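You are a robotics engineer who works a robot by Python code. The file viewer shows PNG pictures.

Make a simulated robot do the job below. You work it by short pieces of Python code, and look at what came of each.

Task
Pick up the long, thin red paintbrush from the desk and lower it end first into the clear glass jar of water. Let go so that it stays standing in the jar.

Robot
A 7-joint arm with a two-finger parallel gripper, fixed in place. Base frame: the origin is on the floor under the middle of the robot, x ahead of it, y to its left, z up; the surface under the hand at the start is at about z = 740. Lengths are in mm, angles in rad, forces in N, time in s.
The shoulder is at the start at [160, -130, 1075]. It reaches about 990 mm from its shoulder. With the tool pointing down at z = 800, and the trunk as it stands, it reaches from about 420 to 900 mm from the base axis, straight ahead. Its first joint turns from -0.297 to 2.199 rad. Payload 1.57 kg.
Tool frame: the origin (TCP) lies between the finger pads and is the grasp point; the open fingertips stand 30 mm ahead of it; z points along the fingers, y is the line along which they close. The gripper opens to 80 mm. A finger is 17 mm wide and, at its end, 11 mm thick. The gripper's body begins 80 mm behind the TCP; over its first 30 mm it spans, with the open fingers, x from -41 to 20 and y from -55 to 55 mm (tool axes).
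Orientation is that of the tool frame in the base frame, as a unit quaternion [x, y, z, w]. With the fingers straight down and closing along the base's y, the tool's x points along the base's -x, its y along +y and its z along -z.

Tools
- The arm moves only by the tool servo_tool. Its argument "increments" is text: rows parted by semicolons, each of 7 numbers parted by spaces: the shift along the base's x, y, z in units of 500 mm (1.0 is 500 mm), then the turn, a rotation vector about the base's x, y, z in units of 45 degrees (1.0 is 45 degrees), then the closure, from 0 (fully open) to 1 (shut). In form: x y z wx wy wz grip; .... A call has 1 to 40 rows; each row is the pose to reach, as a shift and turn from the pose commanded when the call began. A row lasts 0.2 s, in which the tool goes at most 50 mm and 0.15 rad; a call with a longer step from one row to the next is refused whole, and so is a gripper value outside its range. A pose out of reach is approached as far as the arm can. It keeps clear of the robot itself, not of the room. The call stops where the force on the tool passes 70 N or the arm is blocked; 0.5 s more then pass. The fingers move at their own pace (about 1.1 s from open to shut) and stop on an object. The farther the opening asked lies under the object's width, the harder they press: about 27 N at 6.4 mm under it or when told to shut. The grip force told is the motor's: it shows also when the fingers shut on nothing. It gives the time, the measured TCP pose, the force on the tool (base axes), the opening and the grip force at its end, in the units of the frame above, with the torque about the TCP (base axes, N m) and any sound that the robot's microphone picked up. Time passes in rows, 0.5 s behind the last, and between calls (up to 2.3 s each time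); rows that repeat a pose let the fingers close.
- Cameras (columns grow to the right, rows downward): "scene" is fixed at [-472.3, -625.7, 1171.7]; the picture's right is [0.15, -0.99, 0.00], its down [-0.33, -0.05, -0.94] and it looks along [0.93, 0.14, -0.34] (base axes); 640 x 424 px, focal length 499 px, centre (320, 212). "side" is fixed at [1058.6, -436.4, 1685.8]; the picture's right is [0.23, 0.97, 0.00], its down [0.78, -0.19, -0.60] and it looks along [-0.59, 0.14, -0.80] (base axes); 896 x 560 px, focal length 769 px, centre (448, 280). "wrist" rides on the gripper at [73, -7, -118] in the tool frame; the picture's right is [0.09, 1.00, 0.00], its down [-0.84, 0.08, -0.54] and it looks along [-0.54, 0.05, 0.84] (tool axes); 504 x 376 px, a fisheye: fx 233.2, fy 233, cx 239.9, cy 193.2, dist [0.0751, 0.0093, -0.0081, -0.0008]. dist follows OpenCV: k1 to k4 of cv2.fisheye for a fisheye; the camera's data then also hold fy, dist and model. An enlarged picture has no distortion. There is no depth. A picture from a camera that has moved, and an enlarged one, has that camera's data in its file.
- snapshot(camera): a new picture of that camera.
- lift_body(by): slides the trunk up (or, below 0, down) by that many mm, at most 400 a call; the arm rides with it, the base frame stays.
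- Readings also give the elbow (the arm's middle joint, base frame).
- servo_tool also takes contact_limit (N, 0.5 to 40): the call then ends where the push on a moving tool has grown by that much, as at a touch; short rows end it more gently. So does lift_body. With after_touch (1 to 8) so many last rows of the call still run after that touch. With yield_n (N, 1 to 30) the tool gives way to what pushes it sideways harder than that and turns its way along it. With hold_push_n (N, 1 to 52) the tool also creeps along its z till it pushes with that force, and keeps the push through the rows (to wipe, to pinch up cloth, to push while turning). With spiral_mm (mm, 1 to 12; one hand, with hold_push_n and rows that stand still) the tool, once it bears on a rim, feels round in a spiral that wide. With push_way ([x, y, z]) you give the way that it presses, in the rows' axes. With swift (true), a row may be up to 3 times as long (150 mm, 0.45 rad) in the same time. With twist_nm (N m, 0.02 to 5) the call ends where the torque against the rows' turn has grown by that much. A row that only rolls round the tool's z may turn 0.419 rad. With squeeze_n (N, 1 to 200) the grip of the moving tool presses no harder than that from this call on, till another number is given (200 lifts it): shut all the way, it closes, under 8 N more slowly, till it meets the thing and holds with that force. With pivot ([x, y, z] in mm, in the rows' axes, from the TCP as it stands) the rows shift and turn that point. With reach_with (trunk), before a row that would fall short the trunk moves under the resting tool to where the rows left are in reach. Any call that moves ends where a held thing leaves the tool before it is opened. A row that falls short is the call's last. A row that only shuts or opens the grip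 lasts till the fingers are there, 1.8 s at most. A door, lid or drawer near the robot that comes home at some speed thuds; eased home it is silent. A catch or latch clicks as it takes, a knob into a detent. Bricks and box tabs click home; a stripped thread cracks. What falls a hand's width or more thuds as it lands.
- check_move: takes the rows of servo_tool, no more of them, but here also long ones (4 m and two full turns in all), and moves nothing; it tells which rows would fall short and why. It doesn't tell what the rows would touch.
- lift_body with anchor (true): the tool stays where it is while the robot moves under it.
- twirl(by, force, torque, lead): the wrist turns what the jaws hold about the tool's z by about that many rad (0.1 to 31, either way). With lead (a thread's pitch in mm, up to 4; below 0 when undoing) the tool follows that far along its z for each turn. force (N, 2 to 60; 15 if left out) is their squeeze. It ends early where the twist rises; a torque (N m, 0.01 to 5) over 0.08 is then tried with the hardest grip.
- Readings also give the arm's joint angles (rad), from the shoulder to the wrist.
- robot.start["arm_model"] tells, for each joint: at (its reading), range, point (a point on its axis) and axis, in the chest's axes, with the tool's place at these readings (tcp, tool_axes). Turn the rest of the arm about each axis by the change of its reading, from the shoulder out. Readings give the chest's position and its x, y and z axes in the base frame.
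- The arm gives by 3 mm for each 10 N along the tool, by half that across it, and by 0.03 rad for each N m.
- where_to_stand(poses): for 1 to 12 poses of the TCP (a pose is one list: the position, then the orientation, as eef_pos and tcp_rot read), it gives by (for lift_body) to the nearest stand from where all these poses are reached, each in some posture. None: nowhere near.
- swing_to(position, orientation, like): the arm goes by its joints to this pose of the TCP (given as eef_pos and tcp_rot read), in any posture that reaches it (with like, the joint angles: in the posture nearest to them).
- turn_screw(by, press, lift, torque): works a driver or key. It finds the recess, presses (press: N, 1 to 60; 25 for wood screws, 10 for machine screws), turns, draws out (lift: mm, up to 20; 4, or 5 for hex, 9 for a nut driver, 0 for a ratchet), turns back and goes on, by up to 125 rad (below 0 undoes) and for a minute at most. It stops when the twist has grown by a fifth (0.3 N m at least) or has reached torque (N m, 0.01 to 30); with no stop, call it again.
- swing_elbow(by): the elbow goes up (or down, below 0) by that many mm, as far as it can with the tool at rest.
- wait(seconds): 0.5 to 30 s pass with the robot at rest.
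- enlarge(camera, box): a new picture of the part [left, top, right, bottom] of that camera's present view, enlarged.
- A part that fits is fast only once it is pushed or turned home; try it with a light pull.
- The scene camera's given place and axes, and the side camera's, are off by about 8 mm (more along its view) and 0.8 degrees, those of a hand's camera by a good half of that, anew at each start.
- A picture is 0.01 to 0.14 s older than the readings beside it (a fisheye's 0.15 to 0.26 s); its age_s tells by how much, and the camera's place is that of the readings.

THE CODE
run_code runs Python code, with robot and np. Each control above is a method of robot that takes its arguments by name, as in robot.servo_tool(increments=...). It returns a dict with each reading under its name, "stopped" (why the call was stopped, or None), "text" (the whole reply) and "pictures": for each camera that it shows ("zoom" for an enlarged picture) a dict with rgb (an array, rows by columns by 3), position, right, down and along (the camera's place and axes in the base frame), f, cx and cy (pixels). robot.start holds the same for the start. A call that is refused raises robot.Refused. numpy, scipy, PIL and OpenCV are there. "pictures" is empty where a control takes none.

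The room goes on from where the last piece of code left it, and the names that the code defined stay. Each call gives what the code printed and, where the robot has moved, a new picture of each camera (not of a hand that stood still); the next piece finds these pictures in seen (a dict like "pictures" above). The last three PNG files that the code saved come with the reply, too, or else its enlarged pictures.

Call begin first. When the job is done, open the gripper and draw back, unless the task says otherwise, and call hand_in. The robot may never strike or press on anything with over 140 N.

Request:
begin()

```text
The code runs in /workdir/runs/start0.
t: 0.0
eef_pos: [708.8, -34.6, 1099.5]
tcp_rot: [-0.001, 1.0, 0.0, 0.0]
wrist_force: [-0.7, 0.1, 0.0]
torque: [-0.02, 0.02, -0.03]
opening: 80.0
grasp_force: 0.0
joint angles: [-0.204, 0.45, -0.047, 1.499, 0.021, 1.192, 0.154]
elbow: [367.6, -89.2, 1423.4]
trunk travel left (down, up): [-650.0, 140.0]
chest position: [161.1, 0.5, 1074.3]
chest axes: [[1.0, 0.0002, -0.0006], [-0.0002, 1.0, -0.0003], [0.0006, 0.0003, 1.0]]
at 0 s; pictures: scene, wrist, side
```

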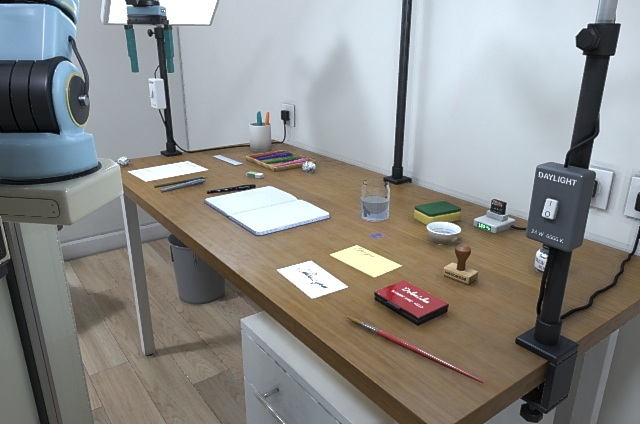

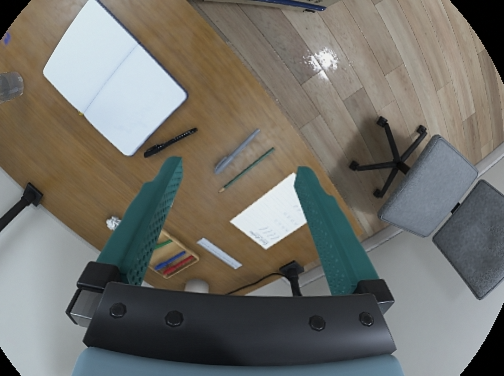

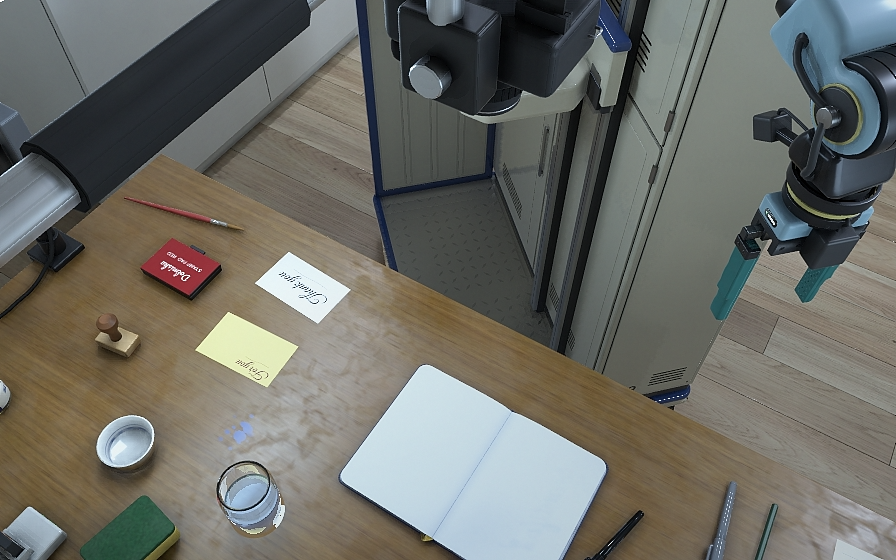

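```python
from PIL import Image
import numpy as np
print(robot.start.keys())
print(robot.start['arm_model'])
P=robot.start['pictures']
for k,v in P.items(): print(k,{a:b for a,b in v.items() if a!='rgb'})
def ray(c,u,v):
    d=np.array(c['along'])+np.array(c['right'])*(u-c['cx'])/c['f']+np.array(c['down'])*(v-c['cy'])/c['f']
    return np.array(c['position'],float),d/np.linalg.norm(d)
def onz(c,u,v,z=740):
    o,d=ray(c,u,v); return o+d*(z-o[2])/d[2]
print(onz(P['scene'],348,319),onz(P['scene'],483,381),onz(P['scene'],375,215))
print(onz(P['side'],243,229),onz(P['side'],124,198),onz(P['side'],255,510))
a=robot.enlarge(camera='side',box=[100,160,280,280]);Image.fromarray(a['pictures']['zoom']['rgb']).save('a.png')
b=robot.enlarge(camera='scene',box=[330,160,430,240]);Image.fromarray(b['pictures']['zoom']['rgb']).save('b.png')
c=robot.enlarge(camera='side',box=[190,440,320,550]);Image.fromarray(c['pictures']['zoom']['rgb']).save('c.png')
```

```text
dict_keys(['stopped', 'text', 't', 'eef_pos', 'tcp_rot', 'wrist_force', 'torque', 'opening', 'grasp_force', 'joint angles', 'elbow', 'trunk travel left (down, up)', 'chest position', 'chest axes', 'pictures', 'arm_model'])
{'at': [-0.20385, 0.45047, -0.04712, 1.49941, 0.02164, 1.19223, 0.15341], 'range': [[-0.2618, 2.16421], [-0.31416, 2.70526], [-2.56563, 2.56563], [0.03491, 2.56563], [-2.86234, 2.86234], [-2.00713, 2.00713], [-3.00197, 3.00197]], 'point': [[-0.5, -130.3, -99.6], [-0.6, -130.3, 0.4], [50.9, -119.7, 109.3], [205.7, -89.6, 346.2], [324.8, -70.3, 340.3], [547.9, -35.8, 250.7], [547.9, -35.8, 180.7]], 'axis': [[0.0006, 0.0003, -1.0], [-0.2025, 0.9793, 0.0002], [0.4258, 0.0879, 0.9005], [-0.1607, 0.9868, -0.0203], [0.9185, 0.142, -0.369], [-0.1529, 0.9882, -0.0001], [0.0007, 0.0, -1.0]], 'slides': [False, False, False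, False, False, False, False], 'tcp': [548.1, -35.8, 25.7], 'tool_axes': [[-1.0, 0.0, -0.0007], [0.0, 1.0, 0.0], [0.0007, 0.0, -1.0]]}
scene {'position': array([-472.3, -625.7, 1171.7]), 'right': array([ 0.1511, -0.9885,  0.    ]), 'down': array([-0.3313, -0.0507, -0.9421]), 'along': array([ 0.9313,  0.1424, -0.3352]), 'f': 499.0, 'cx': 320.0, 'cy': 212.0, 'age_s': 0.027}
wrist {'position': array([ 636.4,  -42. , 1216.5]), 'right': array([-9.390e-02,  9.955e-01, -6.000e-04]), 'down': array([0.8362, 0.0792, 0.5426]), 'along': array([ 0.5403,  0.0505, -0.84  ]), 'f': 233.2, 'cx': 239.9, 'cy': 193.2, 'fy': 233.0, 'dist': array([ 0.0751,  0.0093, -0.0081, -0.0008]), 'model': 'fisheye', 'age_s': 0.181}
side {'position': array([1058.6, -436.4, 1685.8]), 'right': array([0.2318, 0.9728, 0.    ]), 'down': array([ 0.7769, -0.1852, -0.6017]), 'along': array([-0.5853,  0.1395, -0.7987]), 'f': 769.3, 'cx': 448.0, 'cy': 280.0, 'age_s': 0.037}
[ 225.8104627  -564.57762692  740.        ] [ 100.72422818 -756.12540636  740.        ] [ 725.74998033 -583.72570152  740.        ]
[ 187.88196266 -570.32851306  740.        ] [  72.6654124  -758.89131577  740.        ] [ 661.19727592 -590.96442336  740.        ]
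at 0 s; pictures: a.png, b.png, c.png
```

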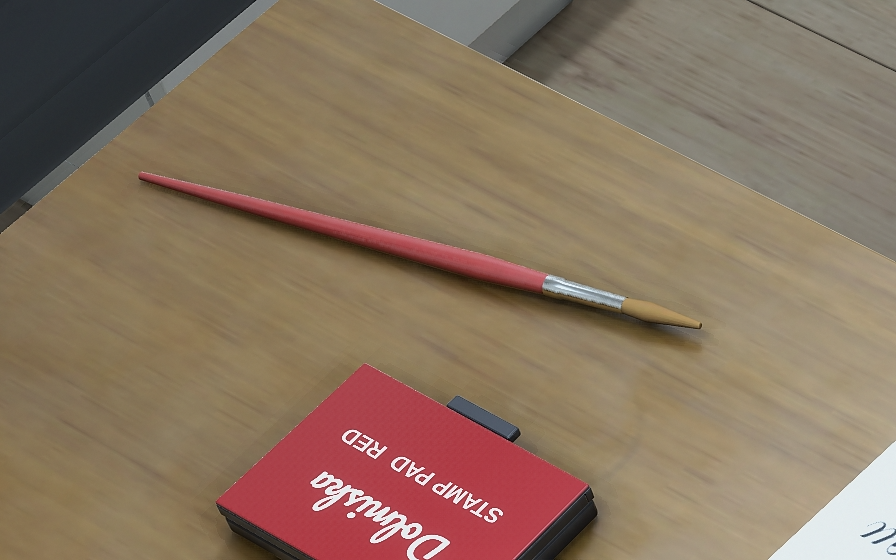

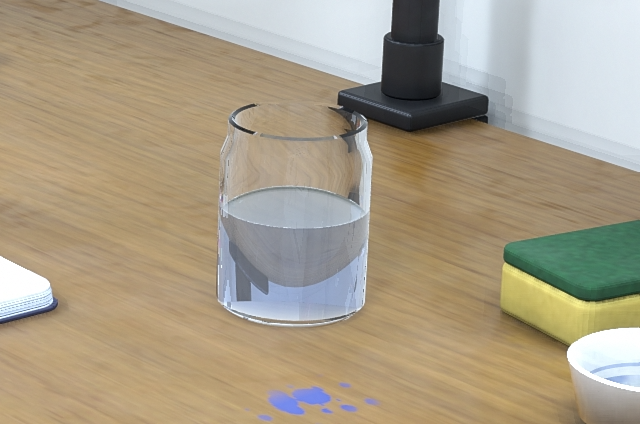

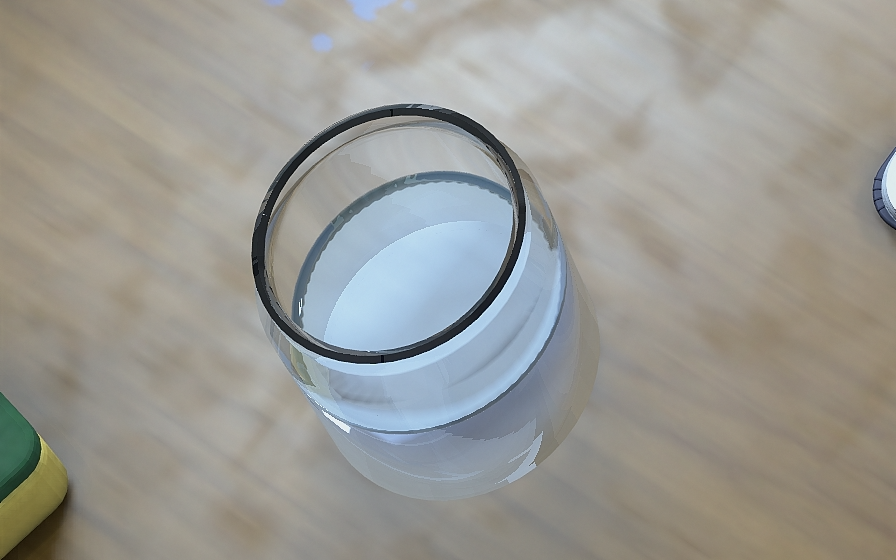

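```python
def tri(rs):
    A=np.zeros((3,3));b=np.zeros(3)
    for o,d in rs:
        M=np.eye(3)-np.outer(d,d);A+=M;b+=M@o
    p=np.linalg.solve(A,b)
    return p.round(1),[round(float(np.linalg.norm(np.cross(p-o,d))),1) for o,d in rs]
S,D=P['scene'],P['side']
za,zb,zc=[x['pictures']['zoom'] for x in (a,b,c)]
print('tip',tri([ray(S,347,318),ray(za,702,325)]))
print('end',tri([ray(S,483,381),ray(za,140,176)]))
print('rim',tri([ray(zb,298,120),ray(zc,388,233)]))
print('blob',tri([ray(zb,312,396),ray(D,245,427)]))
print('lampbase',tri([ray(S,547,342),ray(D,55,250)]))
print('book',tri([ray(S,330,215),ray(D,340,477)]),tri([ray(S,258,234),ray(D,425,364)]))
print('card',tri([ray(S,277,270),ray(D,350,289)]),tri([ray(S,312,298),ray(D,289,252)]))
for n in ('scene','side'):
    Image.fromarray(P[n]['rgb']).resize((P[n]['rgb'].shape[1]*2,P[n]['rgb'].shape[0]*2),Image.LANCZOS).save(n+'.png')
```

```text
tip (array([ 203.8, -565.5,  755.3]), [0.6, 0.6])
end (array([  85. , -753.6,  752.2]), [1.1, 1.1])
rim (array([ 671.9, -584.9,  840.9]), [0.3, 0.3])
blob (array([ 552.1, -595.4,  756.4]), [3.8, 3.8])
lampbase (array([ 180. , -855.1,  757.5]), [0.7, 0.7])
book (array([ 651.8, -478.9,  760.7]), [0.7, 0.7]) (array([ 513.5, -338.3,  757.9]), [1.3, 1.3])
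card (array([ 356.5, -418.9,  752.6]), [2.0, 2.0]) (array([ 263.2, -501. ,  752. ]), [1.4, 1.4])
at 0 s; pictures: scene.png, side.png
```

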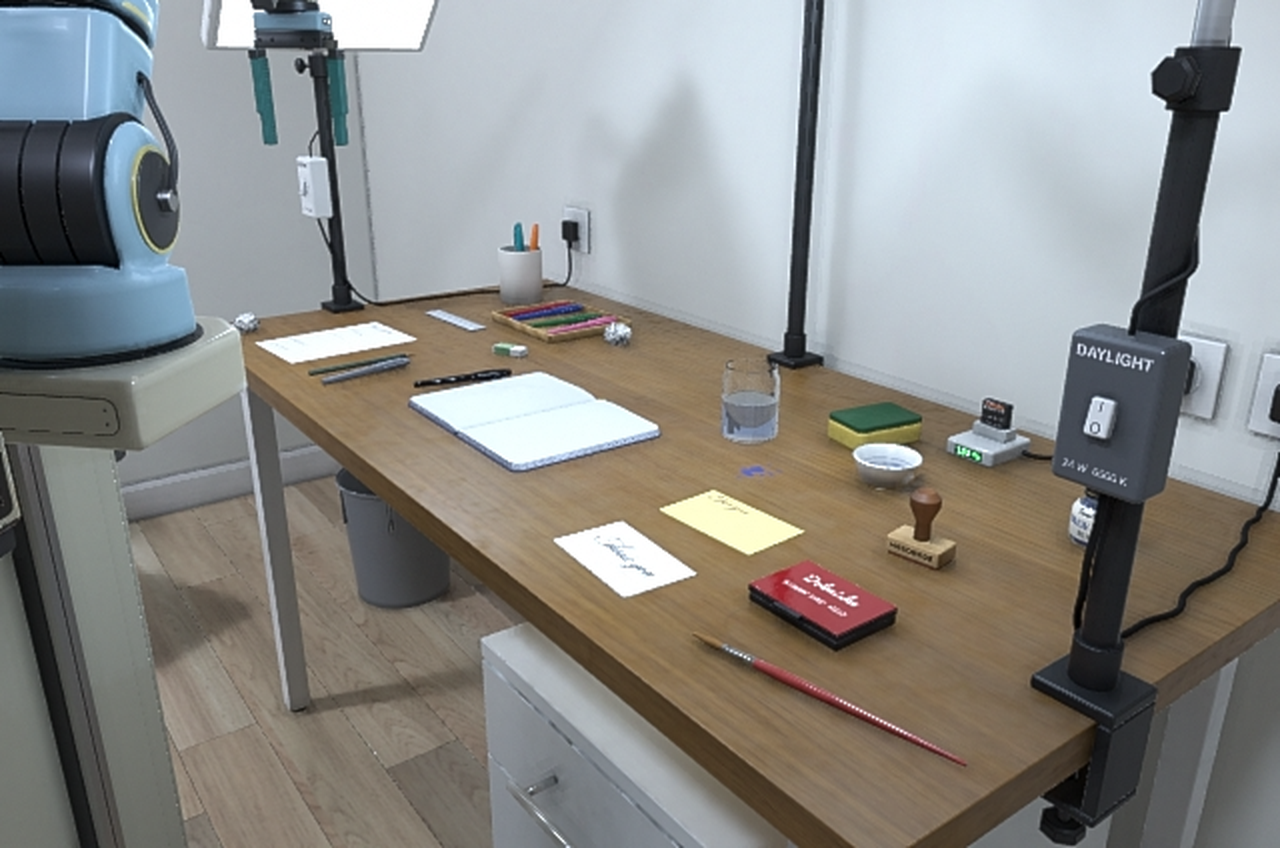

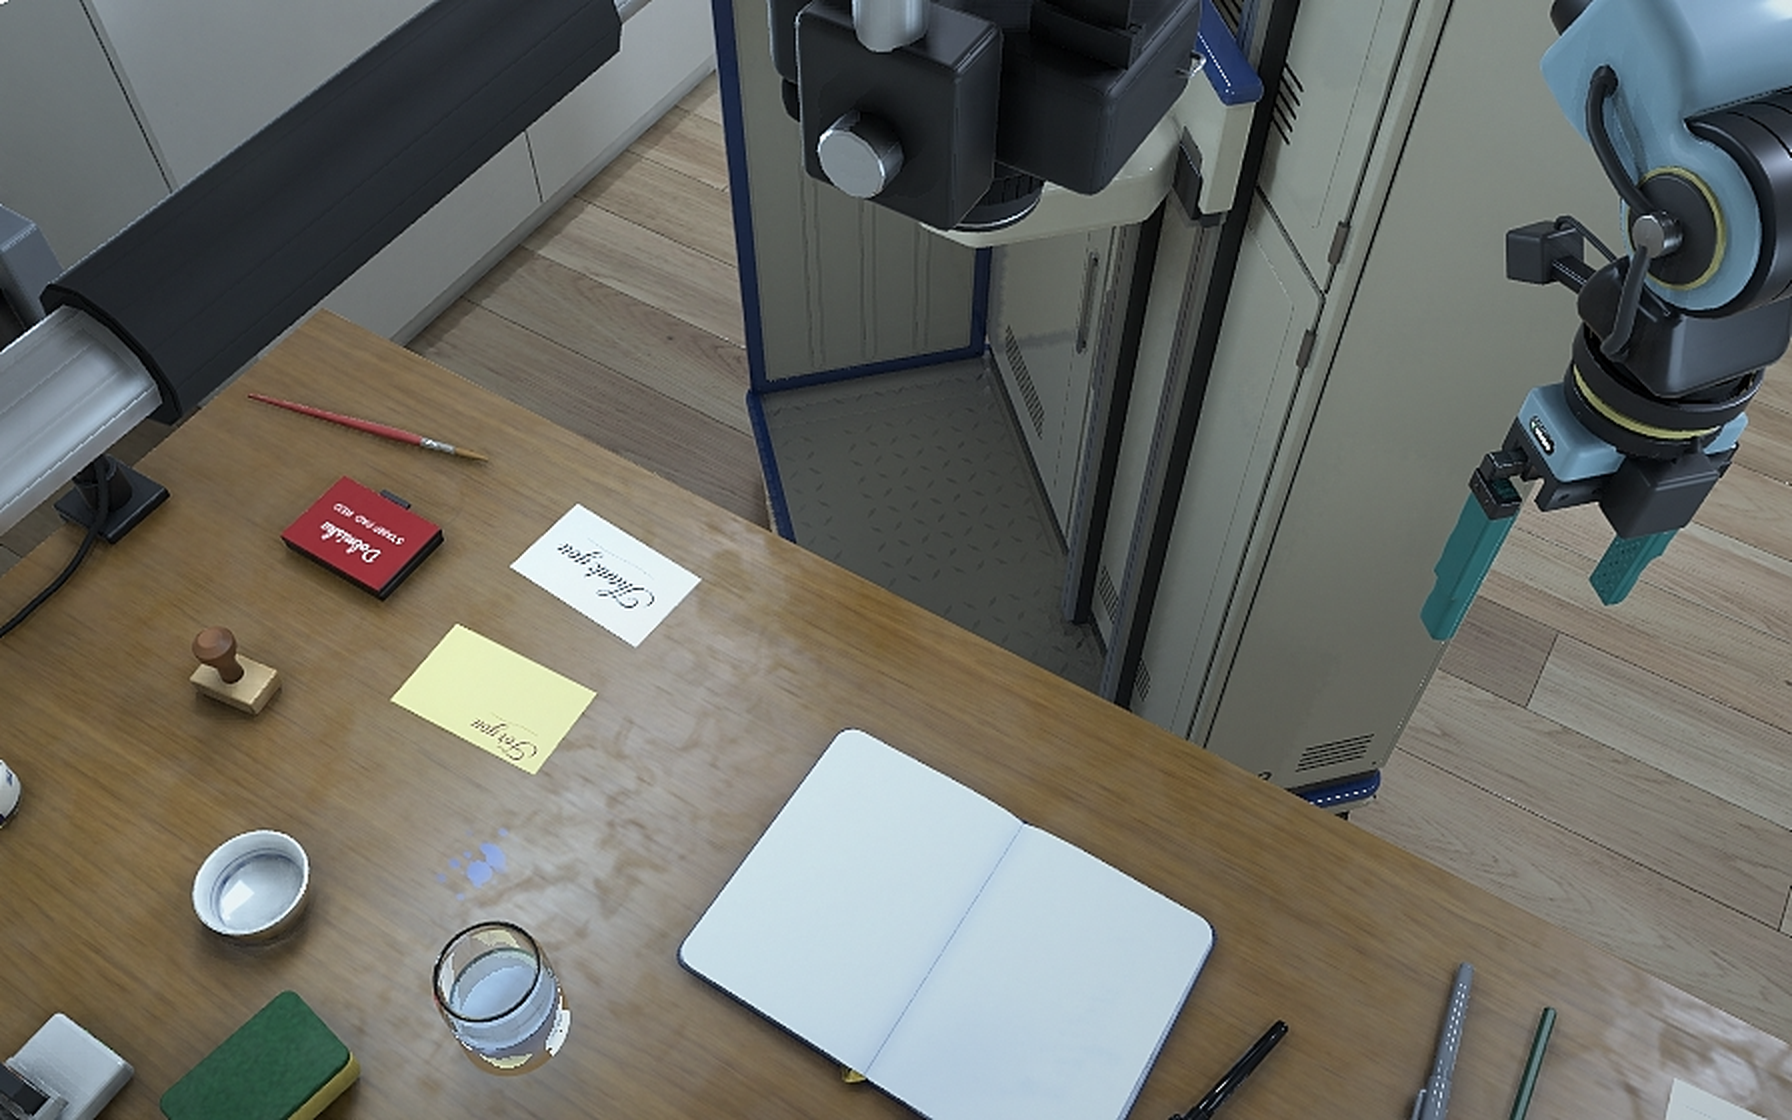

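```python
from scipy.spatial.transform import Rotation as R, Slerp
import cv2
print('backpole',onz(S,397,179,755),'leftlamp',onz(S,171,152,755))
st={'r':robot.start,'grip':0.0}
def upd(r):
    if 'eef_pos' in r: st['r']=r
    return r
def pose():
    r=st['r']; return np.array(r['eef_pos'],float),R.from_quat(r['tcp_rot'])
def rows_to(p,Rt,grip=None,step=35,astep=0.11,p0=None,R0=None):
    if p0 is None: p0,R0=pose()
    g=st['grip'] if grip is None else grip
    dp=np.array(p,float)-p0; rv=(Rt*R0.inv()).as_rotvec()
    n=max(1,int(np.ceil(max(np.linalg.norm(dp)/step,np.linalg.norm(rv)/astep))))
    return [list(dp*(i/n)/500)+list(rv*(i/n)/(np.pi/4))+[g] for i in range(1,n+1)]
def fmt(rows): return '; '.join(' '.join('%.5f'%x for x in r) for r in rows)
def show(r):
    print({k:r[k] for k in ('stopped','eef_pos','tcp_rot','wrist_force','opening','grasp_force','joint angles','elbow') if k in r})
def move(p,Rt=None,grip=None,step=35,astep=0.11,**kw):
    if Rt is None: Rt=pose()[1]
    rows=rows_to(p,Rt,grip,step,astep)
    if grip is not None: st['grip']=grip
    r=upd(robot.servo_tool(increments=fmt(rows),**kw)); show(r); return r
def check(p,Rt):
    print(robot.check_move(increments=fmt(rows_to(p,Rt)))['text'])
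r=upd(robot.lift_body(by=-150)); show(r)
p0,R0=pose()
Rl=R.from_euler('x',-80,degrees=True)*R0
check([640,-100,950],Rl)
```

```text
backpole [1018.80670576 -636.0545018   755.        ] leftlamp [1266.4754135   207.35569385  755.        ]
{'stopped': None, 'eef_pos': [709.7, -34.7, 949.7], 'tcp_rot': [-0.001, 1.0, -0.001, 0.0], 'wrist_force': [0.0, 0.3, 0.0], 'opening': 80.0, 'grasp_force': 0.0, 'joint angles': [-0.204, 0.45, -0.049, 1.501, 0.023, 1.192, 0.154], 'elbow': [366.6, -86.0, 1272.0]}
every row is in reach
at 2 s; pictures: scene, wrist, side
```

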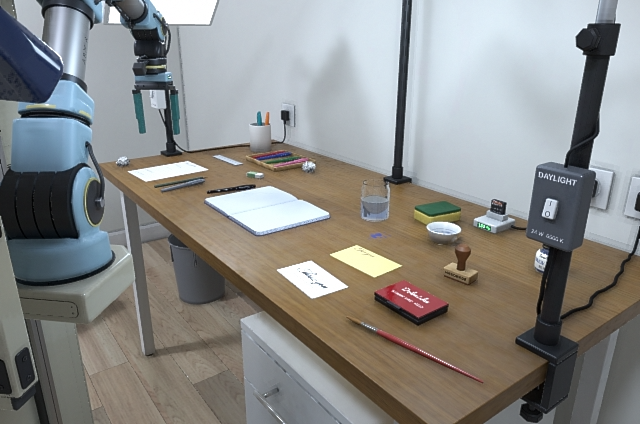

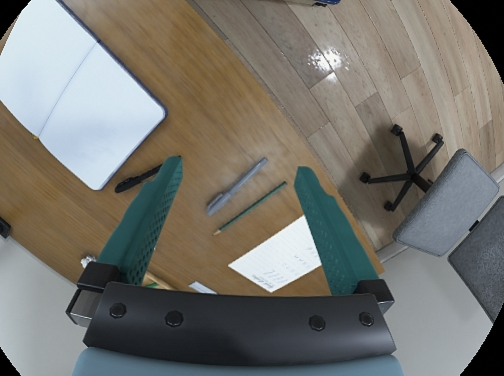

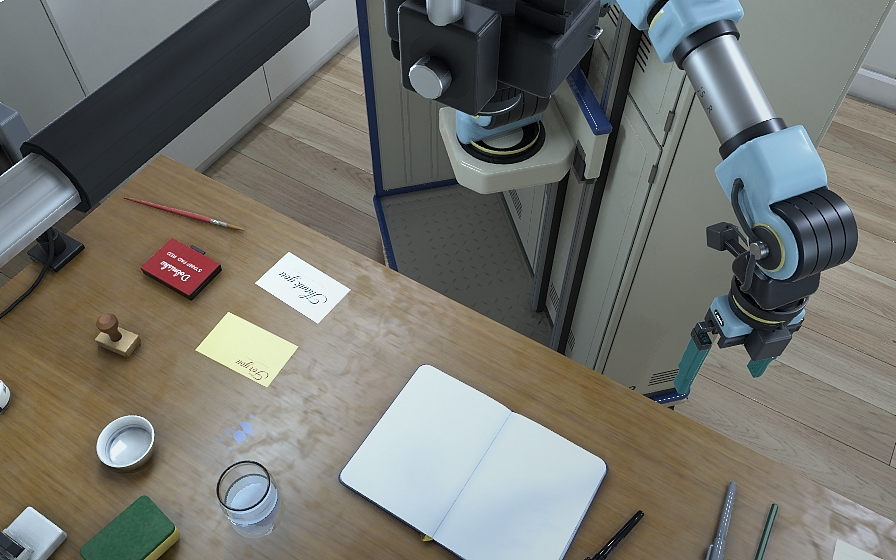

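```python
r=move([640,-130,980],Rl)
W1=robot.snapshot(camera='wrist')['pictures']['wrist']
Image.fromarray(W1['rgb']).resize((1260,940),Image.LANCZOS).save('w.png')
print({a:b for a,b in W1.items() if a!='rgb'})
```

```text
{'stopped': None, 'eef_pos': [638.7, -130.7, 980.3], 'tcp_rot': [0.001, 0.765, -0.644, 0.0], 'wrist_force': [0.4, -0.2, 0.6], 'opening': 80.0, 'grasp_force': 0.1, 'joint angles': [-0.122, 0.597, 0.417, 1.799, -1.253, 1.916, 0.939], 'elbow': [412.3, -83.2, 1239.2]}
{'position': array([ 564.4,  -16.7, 1006.3]), 'right': array([-0.0904,  0.1699, -0.9813]), 'down': array([0.8366, 0.5474, 0.0177]), 'along': array([ 0.5402, -0.8194, -0.1917]), 'f': 233.2, 'cx': 239.9, 'cy': 193.2, 'fy': 233.0, 'dist': array([ 0.0751,  0.0093, -0.0081, -0.0008]), 'model': 'fisheye', 'age_s': 0.188}
at 6 s; pictures: scene, wrist, side, w.png
```

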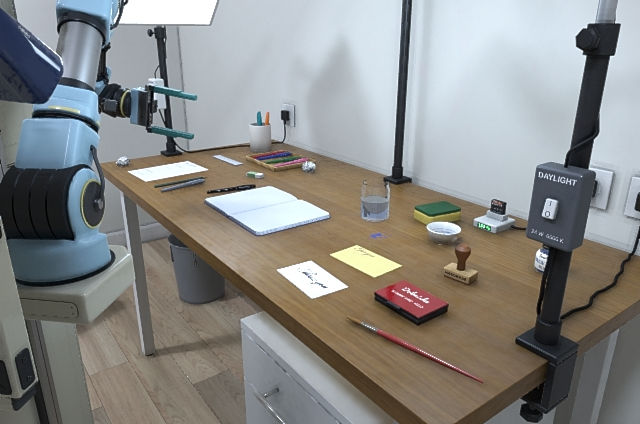

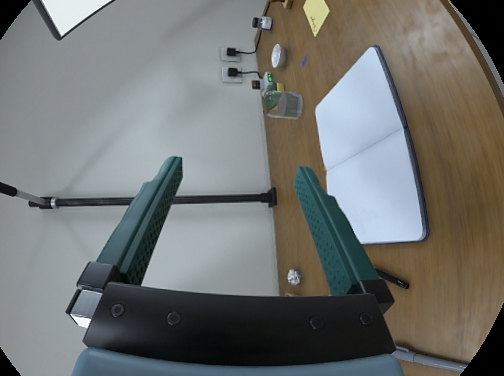

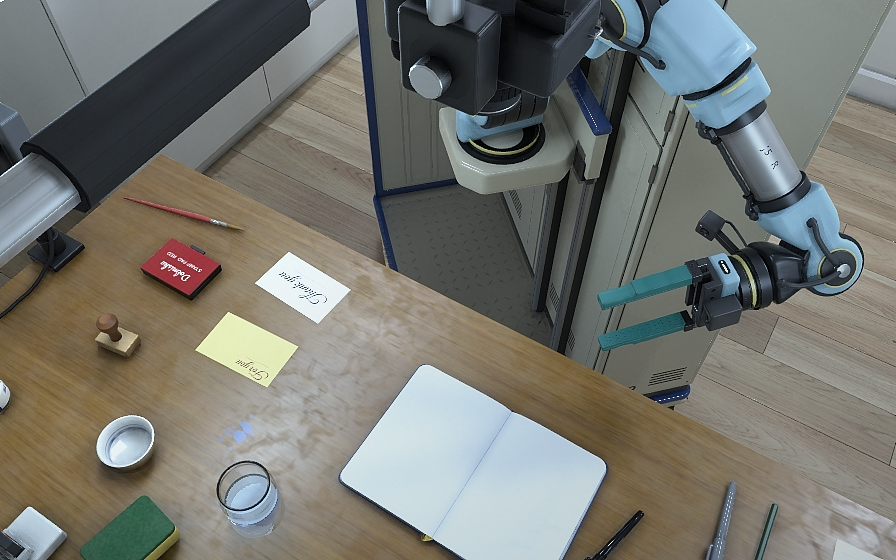

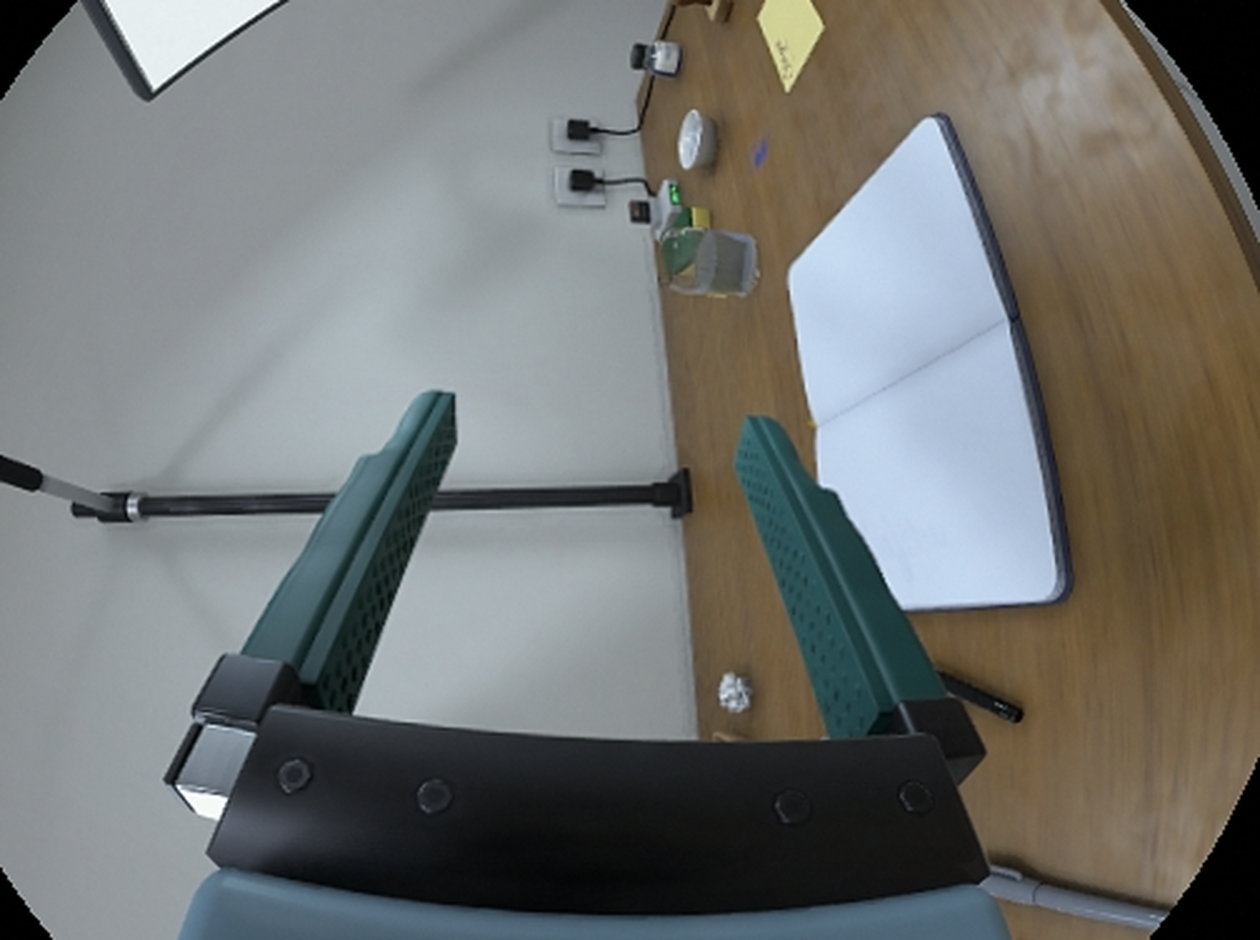

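```python
def ray(c,u,v):
    if c.get('model')=='fisheye':
        K=np.array([[c['f'],0,c['cx']],[0,c['fy'],c['cy']],[0,0,1.]])
        xd=(u-c['cx'])/c['f'];yd=(v-c['cy'])/c['fy'];td=np.hypot(xd,yd);t=td;k=c['dist']
        for _ in range(30): t=td/(1+k[0]*t**2+k[1]*t**4+k[2]*t**6+k[3]*t**8)
        d=np.array(c['along'])*np.cos(t)+(np.array(c['right'])*xd+np.array(c['down'])*yd)*np.sin(t)/max(td,1e-9)
    else:
        d=np.array(c['along'])+np.array(c['right'])*(u-c['cx'])/c['f']+np.array(c['down'])*(v-c['cy'])/c['f']
    return np.array(c['position'],float),d/np.linalg.norm(d)
def proj(c,p):
    q=np.array(p,float)-c['position'];x,y,z=q@c['right'],q@c['down'],q@c['along']
    if c.get('model')=='fisheye':
        rr=np.hypot(x,y);t=np.arctan2(rr,z);k=c['dist'];td=t*(1+k[0]*t**2+k[1]*t**4+k[2]*t**6+k[3]*t**8)
        return np.array([c['cx']+c['f']*td*x/rr,c['cy']+c['fy']*td*y/rr])
    return np.array([c['cx']+c['f']*x/z,c['cy']+c['f']*y/z])
print('pole base',tri([ray(W1,273,197),ray(S,397,179)]))
o,d=ray(W1,45,203);print('boom root',o+d*(1000-o[0])/d[0])
print('jar',tri([ray(W1,268,104),ray(zb,298,120),ray(zc,388,233)]))
print('panel corner',tri([ray(W1,60,40),ray(D,24,147)]),tri([ray(W1,60,40),ray(D,85,210)]))
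Rl2=R.from_euler('z',-40,degrees=True)*R.from_euler('x',-100,degrees=True)*R0
check([520,-180,1000],Rl2)
```

```text
pole base (array([ 990.2, -634.1,  754.6]), [8.3, 8.3])
boom root [1000.         -638.76650073 1530.53125566]
jar (array([ 672. , -584.1,  834.5]), [7.7, 6.1, 3.3])
panel corner (array([ 544.5, -629. , 1312.9]), [41.4, 41.4]) (array([ 562.6, -592.8, 1280. ]), [59.7, 59.7])
would fall short: row 4, 5, 6, 7, 8 (row 4: joint 1, 6 at its end (1 is at the shoulder); short by 15.0 mm and 0.105 rad; the last pose is in reach with the trunk moved by -100.0 mm; with reach_with the robot looks for a place from which the rows are in reach)
at 6 s; pictures: scene, wrist, side
```

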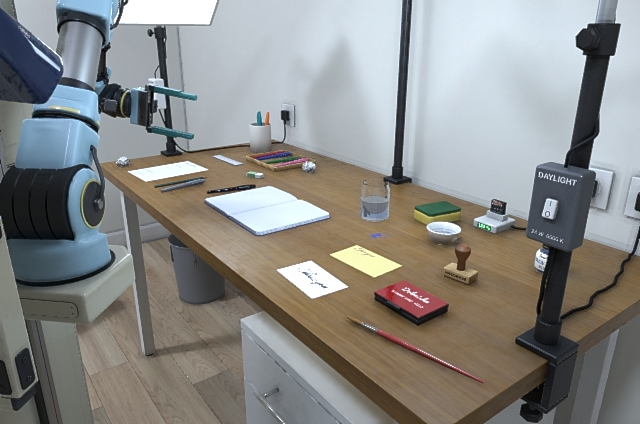

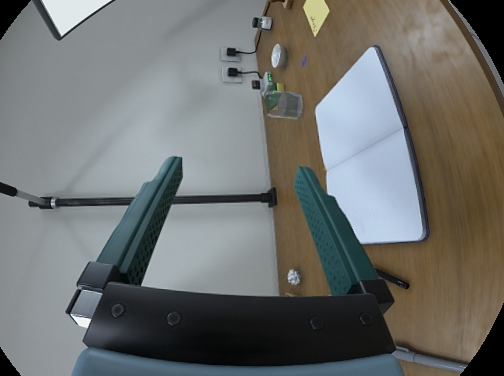

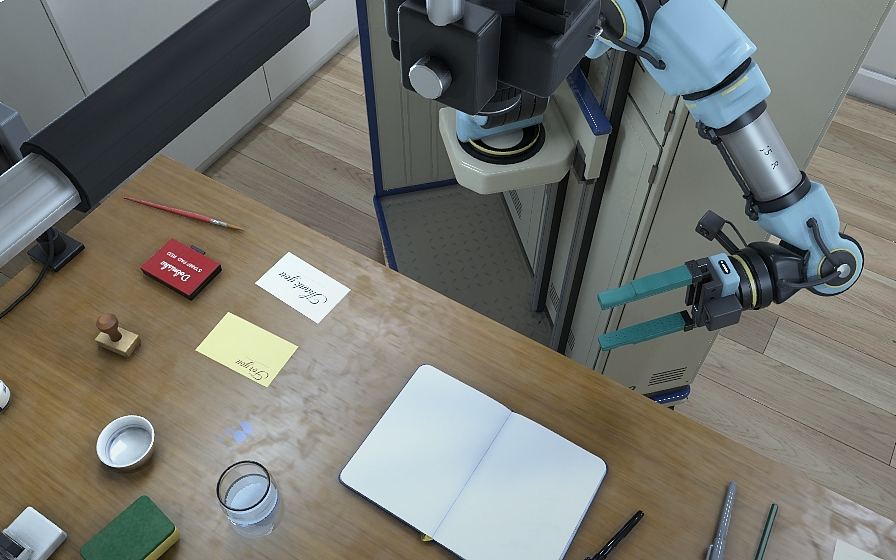

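```python
SH=np.array([160,-130,0.])
def path(wps,grip=None,step=35,astep=0.11):
    p0,R0=pose(); g=st['grip'] if grip is None else grip
    rows=[];pa,Ra=p0,R0
    for pb,Rb in wps:
        pb=np.array(pb,float);rv=(Rb*Ra.inv()).as_rotvec()
        n=max(1,int(np.ceil(max(np.linalg.norm(pb-pa)/step,np.linalg.norm(rv)/astep))))
        for i in range(1,n+1):
            p=pa+(pb-pa)*i/n;Rr=R.from_rotvec(rv*i/n)*Ra
            rows.append(list((p-p0)/500)+list((Rr*R0.inv()).as_rotvec()/(np.pi/4))+[g])
        pa,Ra=pb,Rb
    return rows
def go(wps,grip=None,step=35,astep=0.11,dry=False,**kw):
    rows=path(wps,grip,step,astep)
    t=robot.check_move(increments=fmt(rows))['text']
    print(len(rows),t)
    if dry or 'every row is in reach' not in t: return None
    if grip is not None: st['grip']=grip
    r=upd(robot.servo_tool(increments=fmt(rows),**kw)); show(r); return r
p1,R1=pose()
wps=[]
for a_ in (-10,-20,-30,-40):
    Q=R.from_euler('z',a_,degrees=True); wps.append((SH+Q.apply(p1-SH),Q*R1))
r=go(wps)
W2=robot.snapshot(camera='wrist')['pictures']['wrist']
Image.fromarray(W2['rgb']).resize((1260,940),Image.LANCZOS).save('w.png')
```

```text
12 every row is in reach
{'stopped': None, 'eef_pos': [525.6, -439.7, 981.0], 'tcp_rot': [0.261, 0.721, -0.603, -0.219], 'wrist_force': [-0.4, -0.7, -0.8], 'opening': 80.0, 'grasp_force': 0.1, 'joint angles': [0.257, 0.555, -0.017, 1.799, -1.133, 1.73, 0.855], 'elbow': [398.4, -190.4, 1245.0]}
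at 9 s; pictures: scene, wrist, side, w.png
```

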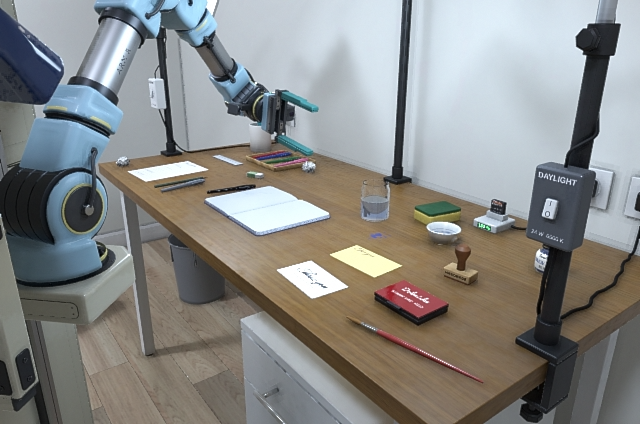

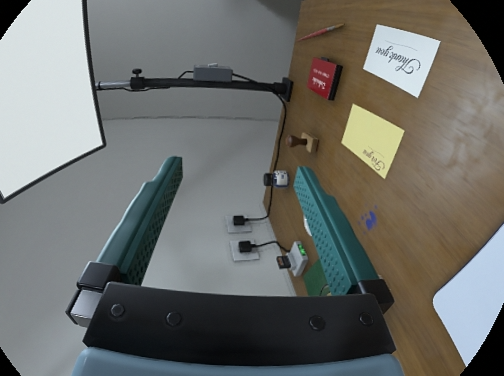

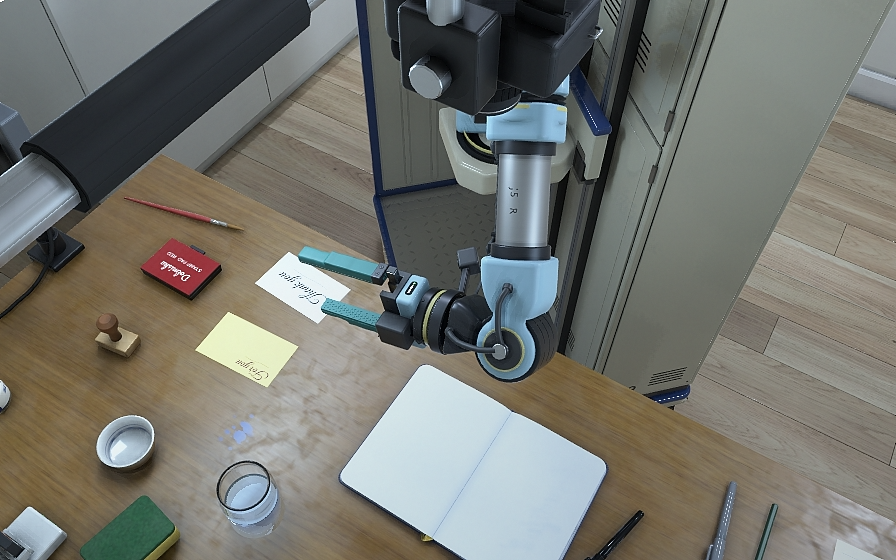

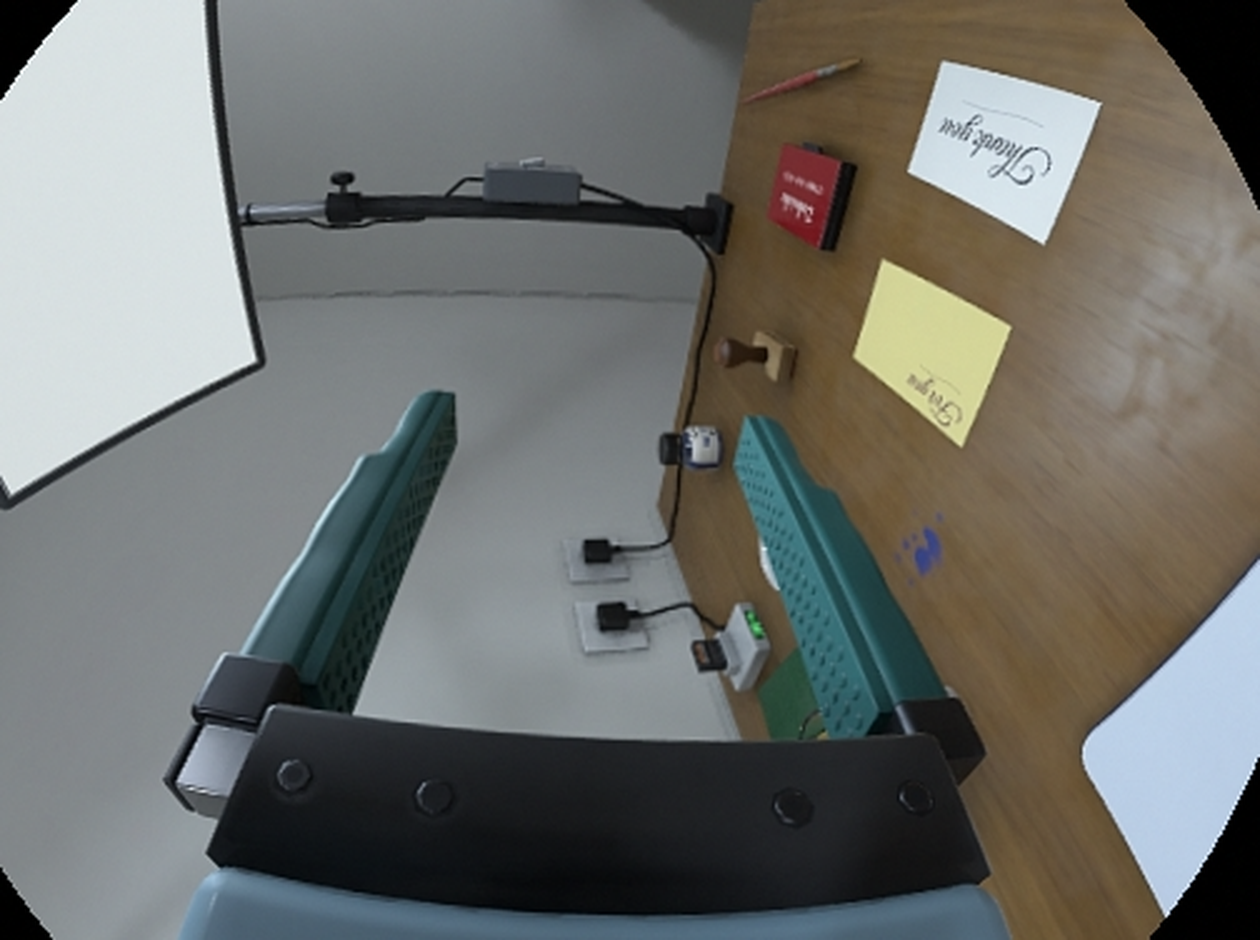

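```python
print('upper corner',tri([ray(W1,60,40),ray(W2,2,201)]))
o,d=ray(W2,105,146)
for t in (400,450,500,550): print(t,(o+d*t).round())
print('lampbase',tri([ray(W2,287,89),ray(S,547,342)]))
print('tip',tri([ray(W2,344,25),ray(S,347,318),ray(za,702,325)]))
print('card',tri([ray(W2,440,41),ray(S,277,270),ray(D,350,289)]))
M=robot.start['arm_model']
def fk(q,chest):
    pts=[np.array(p,float) for p in M['point']];ax=[np.array(p,float) for p in M['axis']]
    tcp=np.array(M['tcp'],float);T=np.array(M['tool_axes'],float).T
    for i in range(7):
        Q=R.from_rotvec(ax[i]/np.linalg.norm(ax[i])*(q[i]-M['at'][i])).as_matrix()
        for j in range(i+1,7):
            pts[j]=pts[i]+Q@(pts[j]-pts[i]);ax[j]=Q@ax[j]
        tcp=pts[i]+Q@(tcp-pts[i]);T=Q@T
    return [p+chest for p in pts],tcp+chest,T
rr=st['r'];print(fk(rr['joint angles'],np.array(rr['chest position'])))
```

```text
upper corner (array([ 506.4, -717.5, 1397. ]), [1.5, 1.5])
400 [ 426. -660. 1149.]
450 [ 411. -705. 1166.]
500 [ 396. -749. 1184.]
550 [ 381. -794. 1202.]
lampbase (array([ 185.8, -854.8,  749.8]), [3.8, 3.8])
tip (array([ 207.6, -565.8,  752.8]), [4.6, 1.3, 4.4])
card (array([ 359.9, -418.1,  750.8]), [4.0, 2.1, 4.4])
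([array([ 159.8, -130.8,  823.8]), array([ 159.71751429, -130.78534138,  923.80001491]), array([ 221.27828736, -147.03779546, 1026.61027196]), array([ 396.73464784, -193.91501593, 1245.71812615]), array([ 501.23272823, -223.43712441, 1192.79642638]), array([ 666.76266589, -270.982801  , 1021.53268715]), array([ 622.43483476, -323.72254071, 1009.14062347])], array([ 524.42179927, -440.60609821,  981.63210005]), array([[-7.65872814e-01,  1.14065996e-01, -6.32794015e-01],
       [ 6.42992472e-01,  1.35963380e-01, -7.53707583e-01],
       [ 6.44070967e-05, -9.84125453e-01, -1.77474233e-01]]))
at 9 s; pictures: none, as the robot has not moved
```

```python
r=upd(robot.lift_body(by=-100,anchor=True)); show(r)
def Rg(az,pitch=0):
    # tool x along azimuth az when pointing down; pitch swings fingers toward -x (and tool x down)
    x=np.array([np.cos(az),np.sin(az),0]);z=np.array([0,0,-1.]);y=np.cross(z,x)
    return R.from_matrix(np.array([x,y,z]).T)*R.from_euler('y',-pitch)
az=np.arctan2(0.846,0.533)
print(Rg(az,np.pi/2).as_matrix().round(2))
r=go([([400,-500,890],Rg(np.radians(115)))])
```

```text
{'stopped': None, 'eef_pos': [526.5, -439.4, 981.6], 'tcp_rot': [0.261, 0.721, -0.603, -0.219], 'wrist_force': [0.8, 0.1, -0.6], 'opening': 80.0, 'grasp_force': 0.0, 'joint angles': [0.264, 0.428, -0.005, 1.703, -1.182, 1.826, 0.646], 'elbow': [353.3, -182.4, 1177.2]}
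[[ 0.    0.85 -0.53]
 [ 0.   -0.53 -0.85]
 [-1.    0.   -0.  ]]
14 every row is in reach
{'stopped': None, 'eef_pos': [399.3, -499.4, 888.1], 'tcp_rot': [0.539, 0.843, -0.002, 0.001], 'wrist_force': [-0.2, -0.1, 0.6], 'opening': 80.0, 'grasp_force': 0.1, 'joint angles': [0.878, 0.143, -0.133, 1.838, 0.017, 1.159, 0.122], 'elbow': [219.7, -204.9, 1221.9]}
at 14 s; pictures: scene, wrist, side
```

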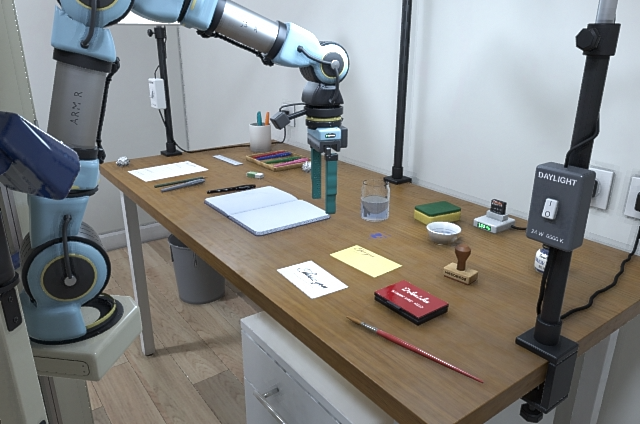

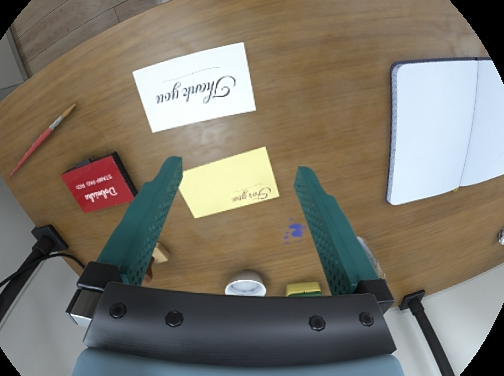

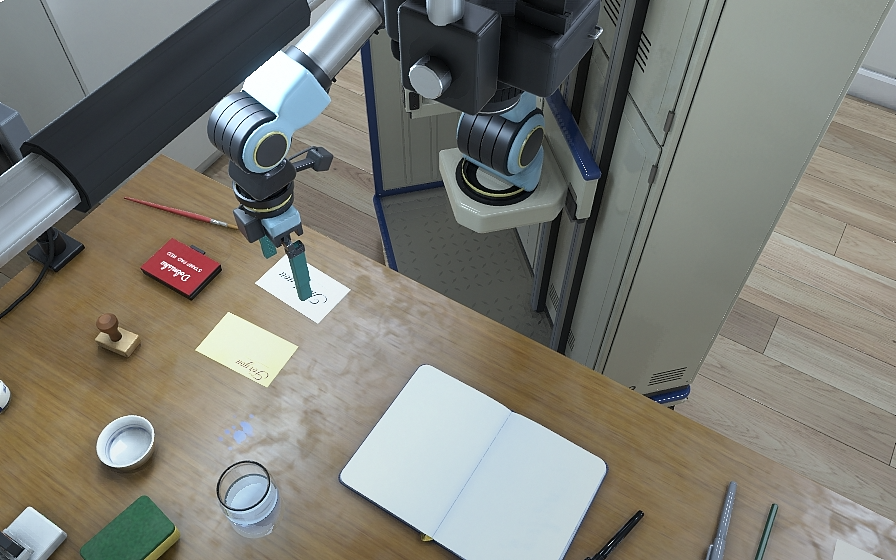

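```python
W3=robot.snapshot(camera='wrist')['pictures']['wrist']
def zoomat(cam,p,half,name=None):
    c=robot.snapshot(camera=cam)['pictures'][cam]
    u,v=proj(c,p);h,w=c['rgb'].shape[:2];hv=half*h/w
    box=[int(max(0,u-half)),int(max(0,v-hv)),int(min(w,u+half)),int(min(h,v+hv))]
    z=robot.enlarge(camera=cam,box=box)['pictures']['zoom']
    if name: Image.fromarray(z['rgb']).save(name)
    return z
J=np.array([672,-585,836.])
r=go([([450,-510,930],Rg(np.radians(125))),([672,-585,930],Rg(np.radians(140)))])
J1=zoomat('wrist',J,85,'j1.png'); J1f=robot.snapshot(camera='wrist')['pictures']['wrist']
```

```text
9 every row is in reach
{'stopped': None, 'eef_pos': [671.8, -585.9, 930.6], 'tcp_rot': [0.342, 0.94, -0.002, -0.003], 'wrist_force': [0.1, -0.4, 0.4], 'opening': 80.0, 'grasp_force': 0.1, 'joint angles': [0.726, 0.937, -0.005, 0.391, -0.002, 1.819, -0.028], 'elbow': [421.5, -362.8, 1031.1]}
at 17 s; pictures: scene, wrist, side, j1.png
```

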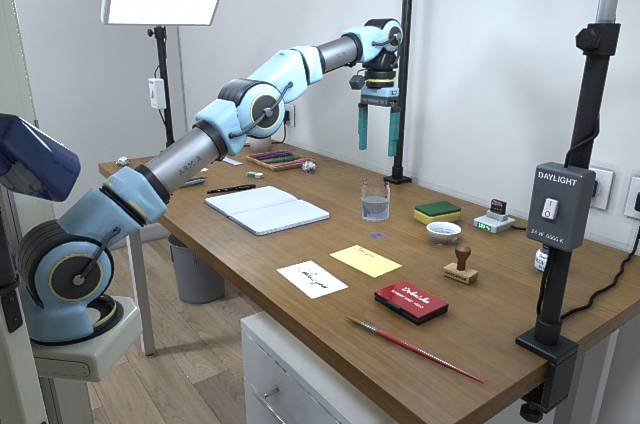

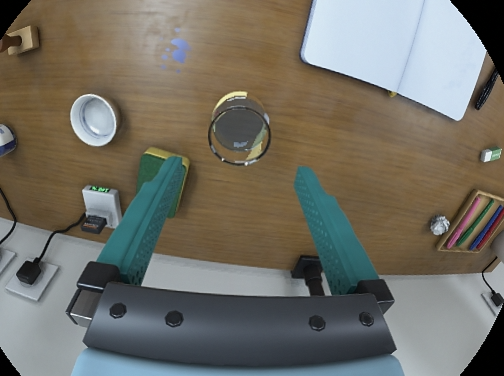

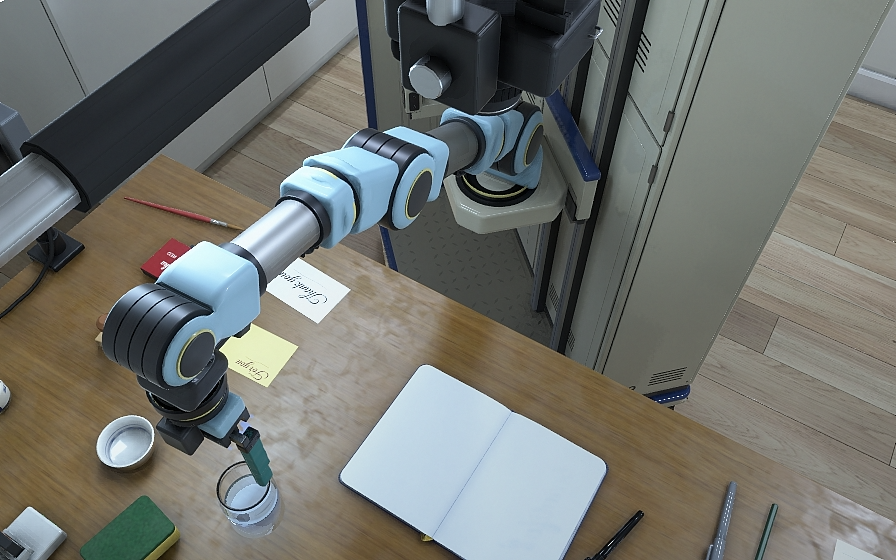

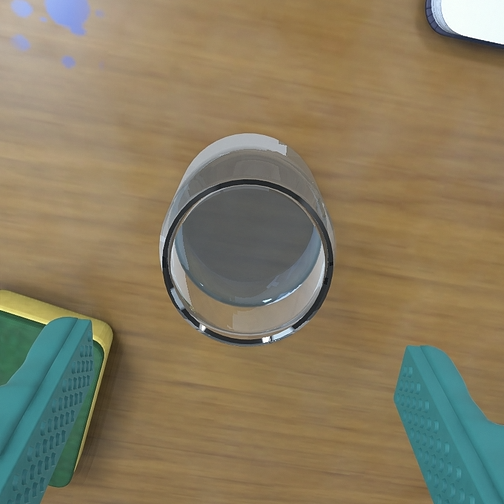

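```python
r=go([([580,-510,900],Rg(np.radians(140),np.radians(40)))])
J2=zoomat('wrist',J,70,'j2.png')
for z in (J1,J2): print({a:b for a,b in z.items() if a!='rgb'})
```

```text
7 every row is in reach
{'stopped': None, 'eef_pos': [580.2, -508.9, 900.3], 'tcp_rot': [0.319, 0.885, -0.116, 0.32], 'wrist_force': [0.9, -0.2, 0.2], 'opening': 80.0, 'grasp_force': 0.0, 'joint angles': [0.777, 0.136, 0.031, 1.96, 0.087, 0.353, -0.126], 'elbow': [226.3, -196.3, 1218.8]}
{'position': array([ 612.2, -543.5, 1048. ]), 'right': array([ 0.5706,  0.8212, -0.005 ]), 'down': array([ 0.6945, -0.4792,  0.5367]), 'along': array([ 0.4384, -0.3096, -0.8438]), 'f': 620.4, 'cx': 248.3, 'cy': 418.1, 'age_s': 0.17}
{'position': array([ 475.3, -430.5,  944.4]), 'right': array([ 0.581 ,  0.8117, -0.0603]), 'down': array([ 0.2776, -0.1281,  0.9521]), 'along': array([ 0.7651, -0.57  , -0.2997]), 'f': 796.2, 'cx': 270.3, 'cy': 344.1, 'age_s': 0.176}
at 19 s; pictures: scene, wrist, side, j2.png
```

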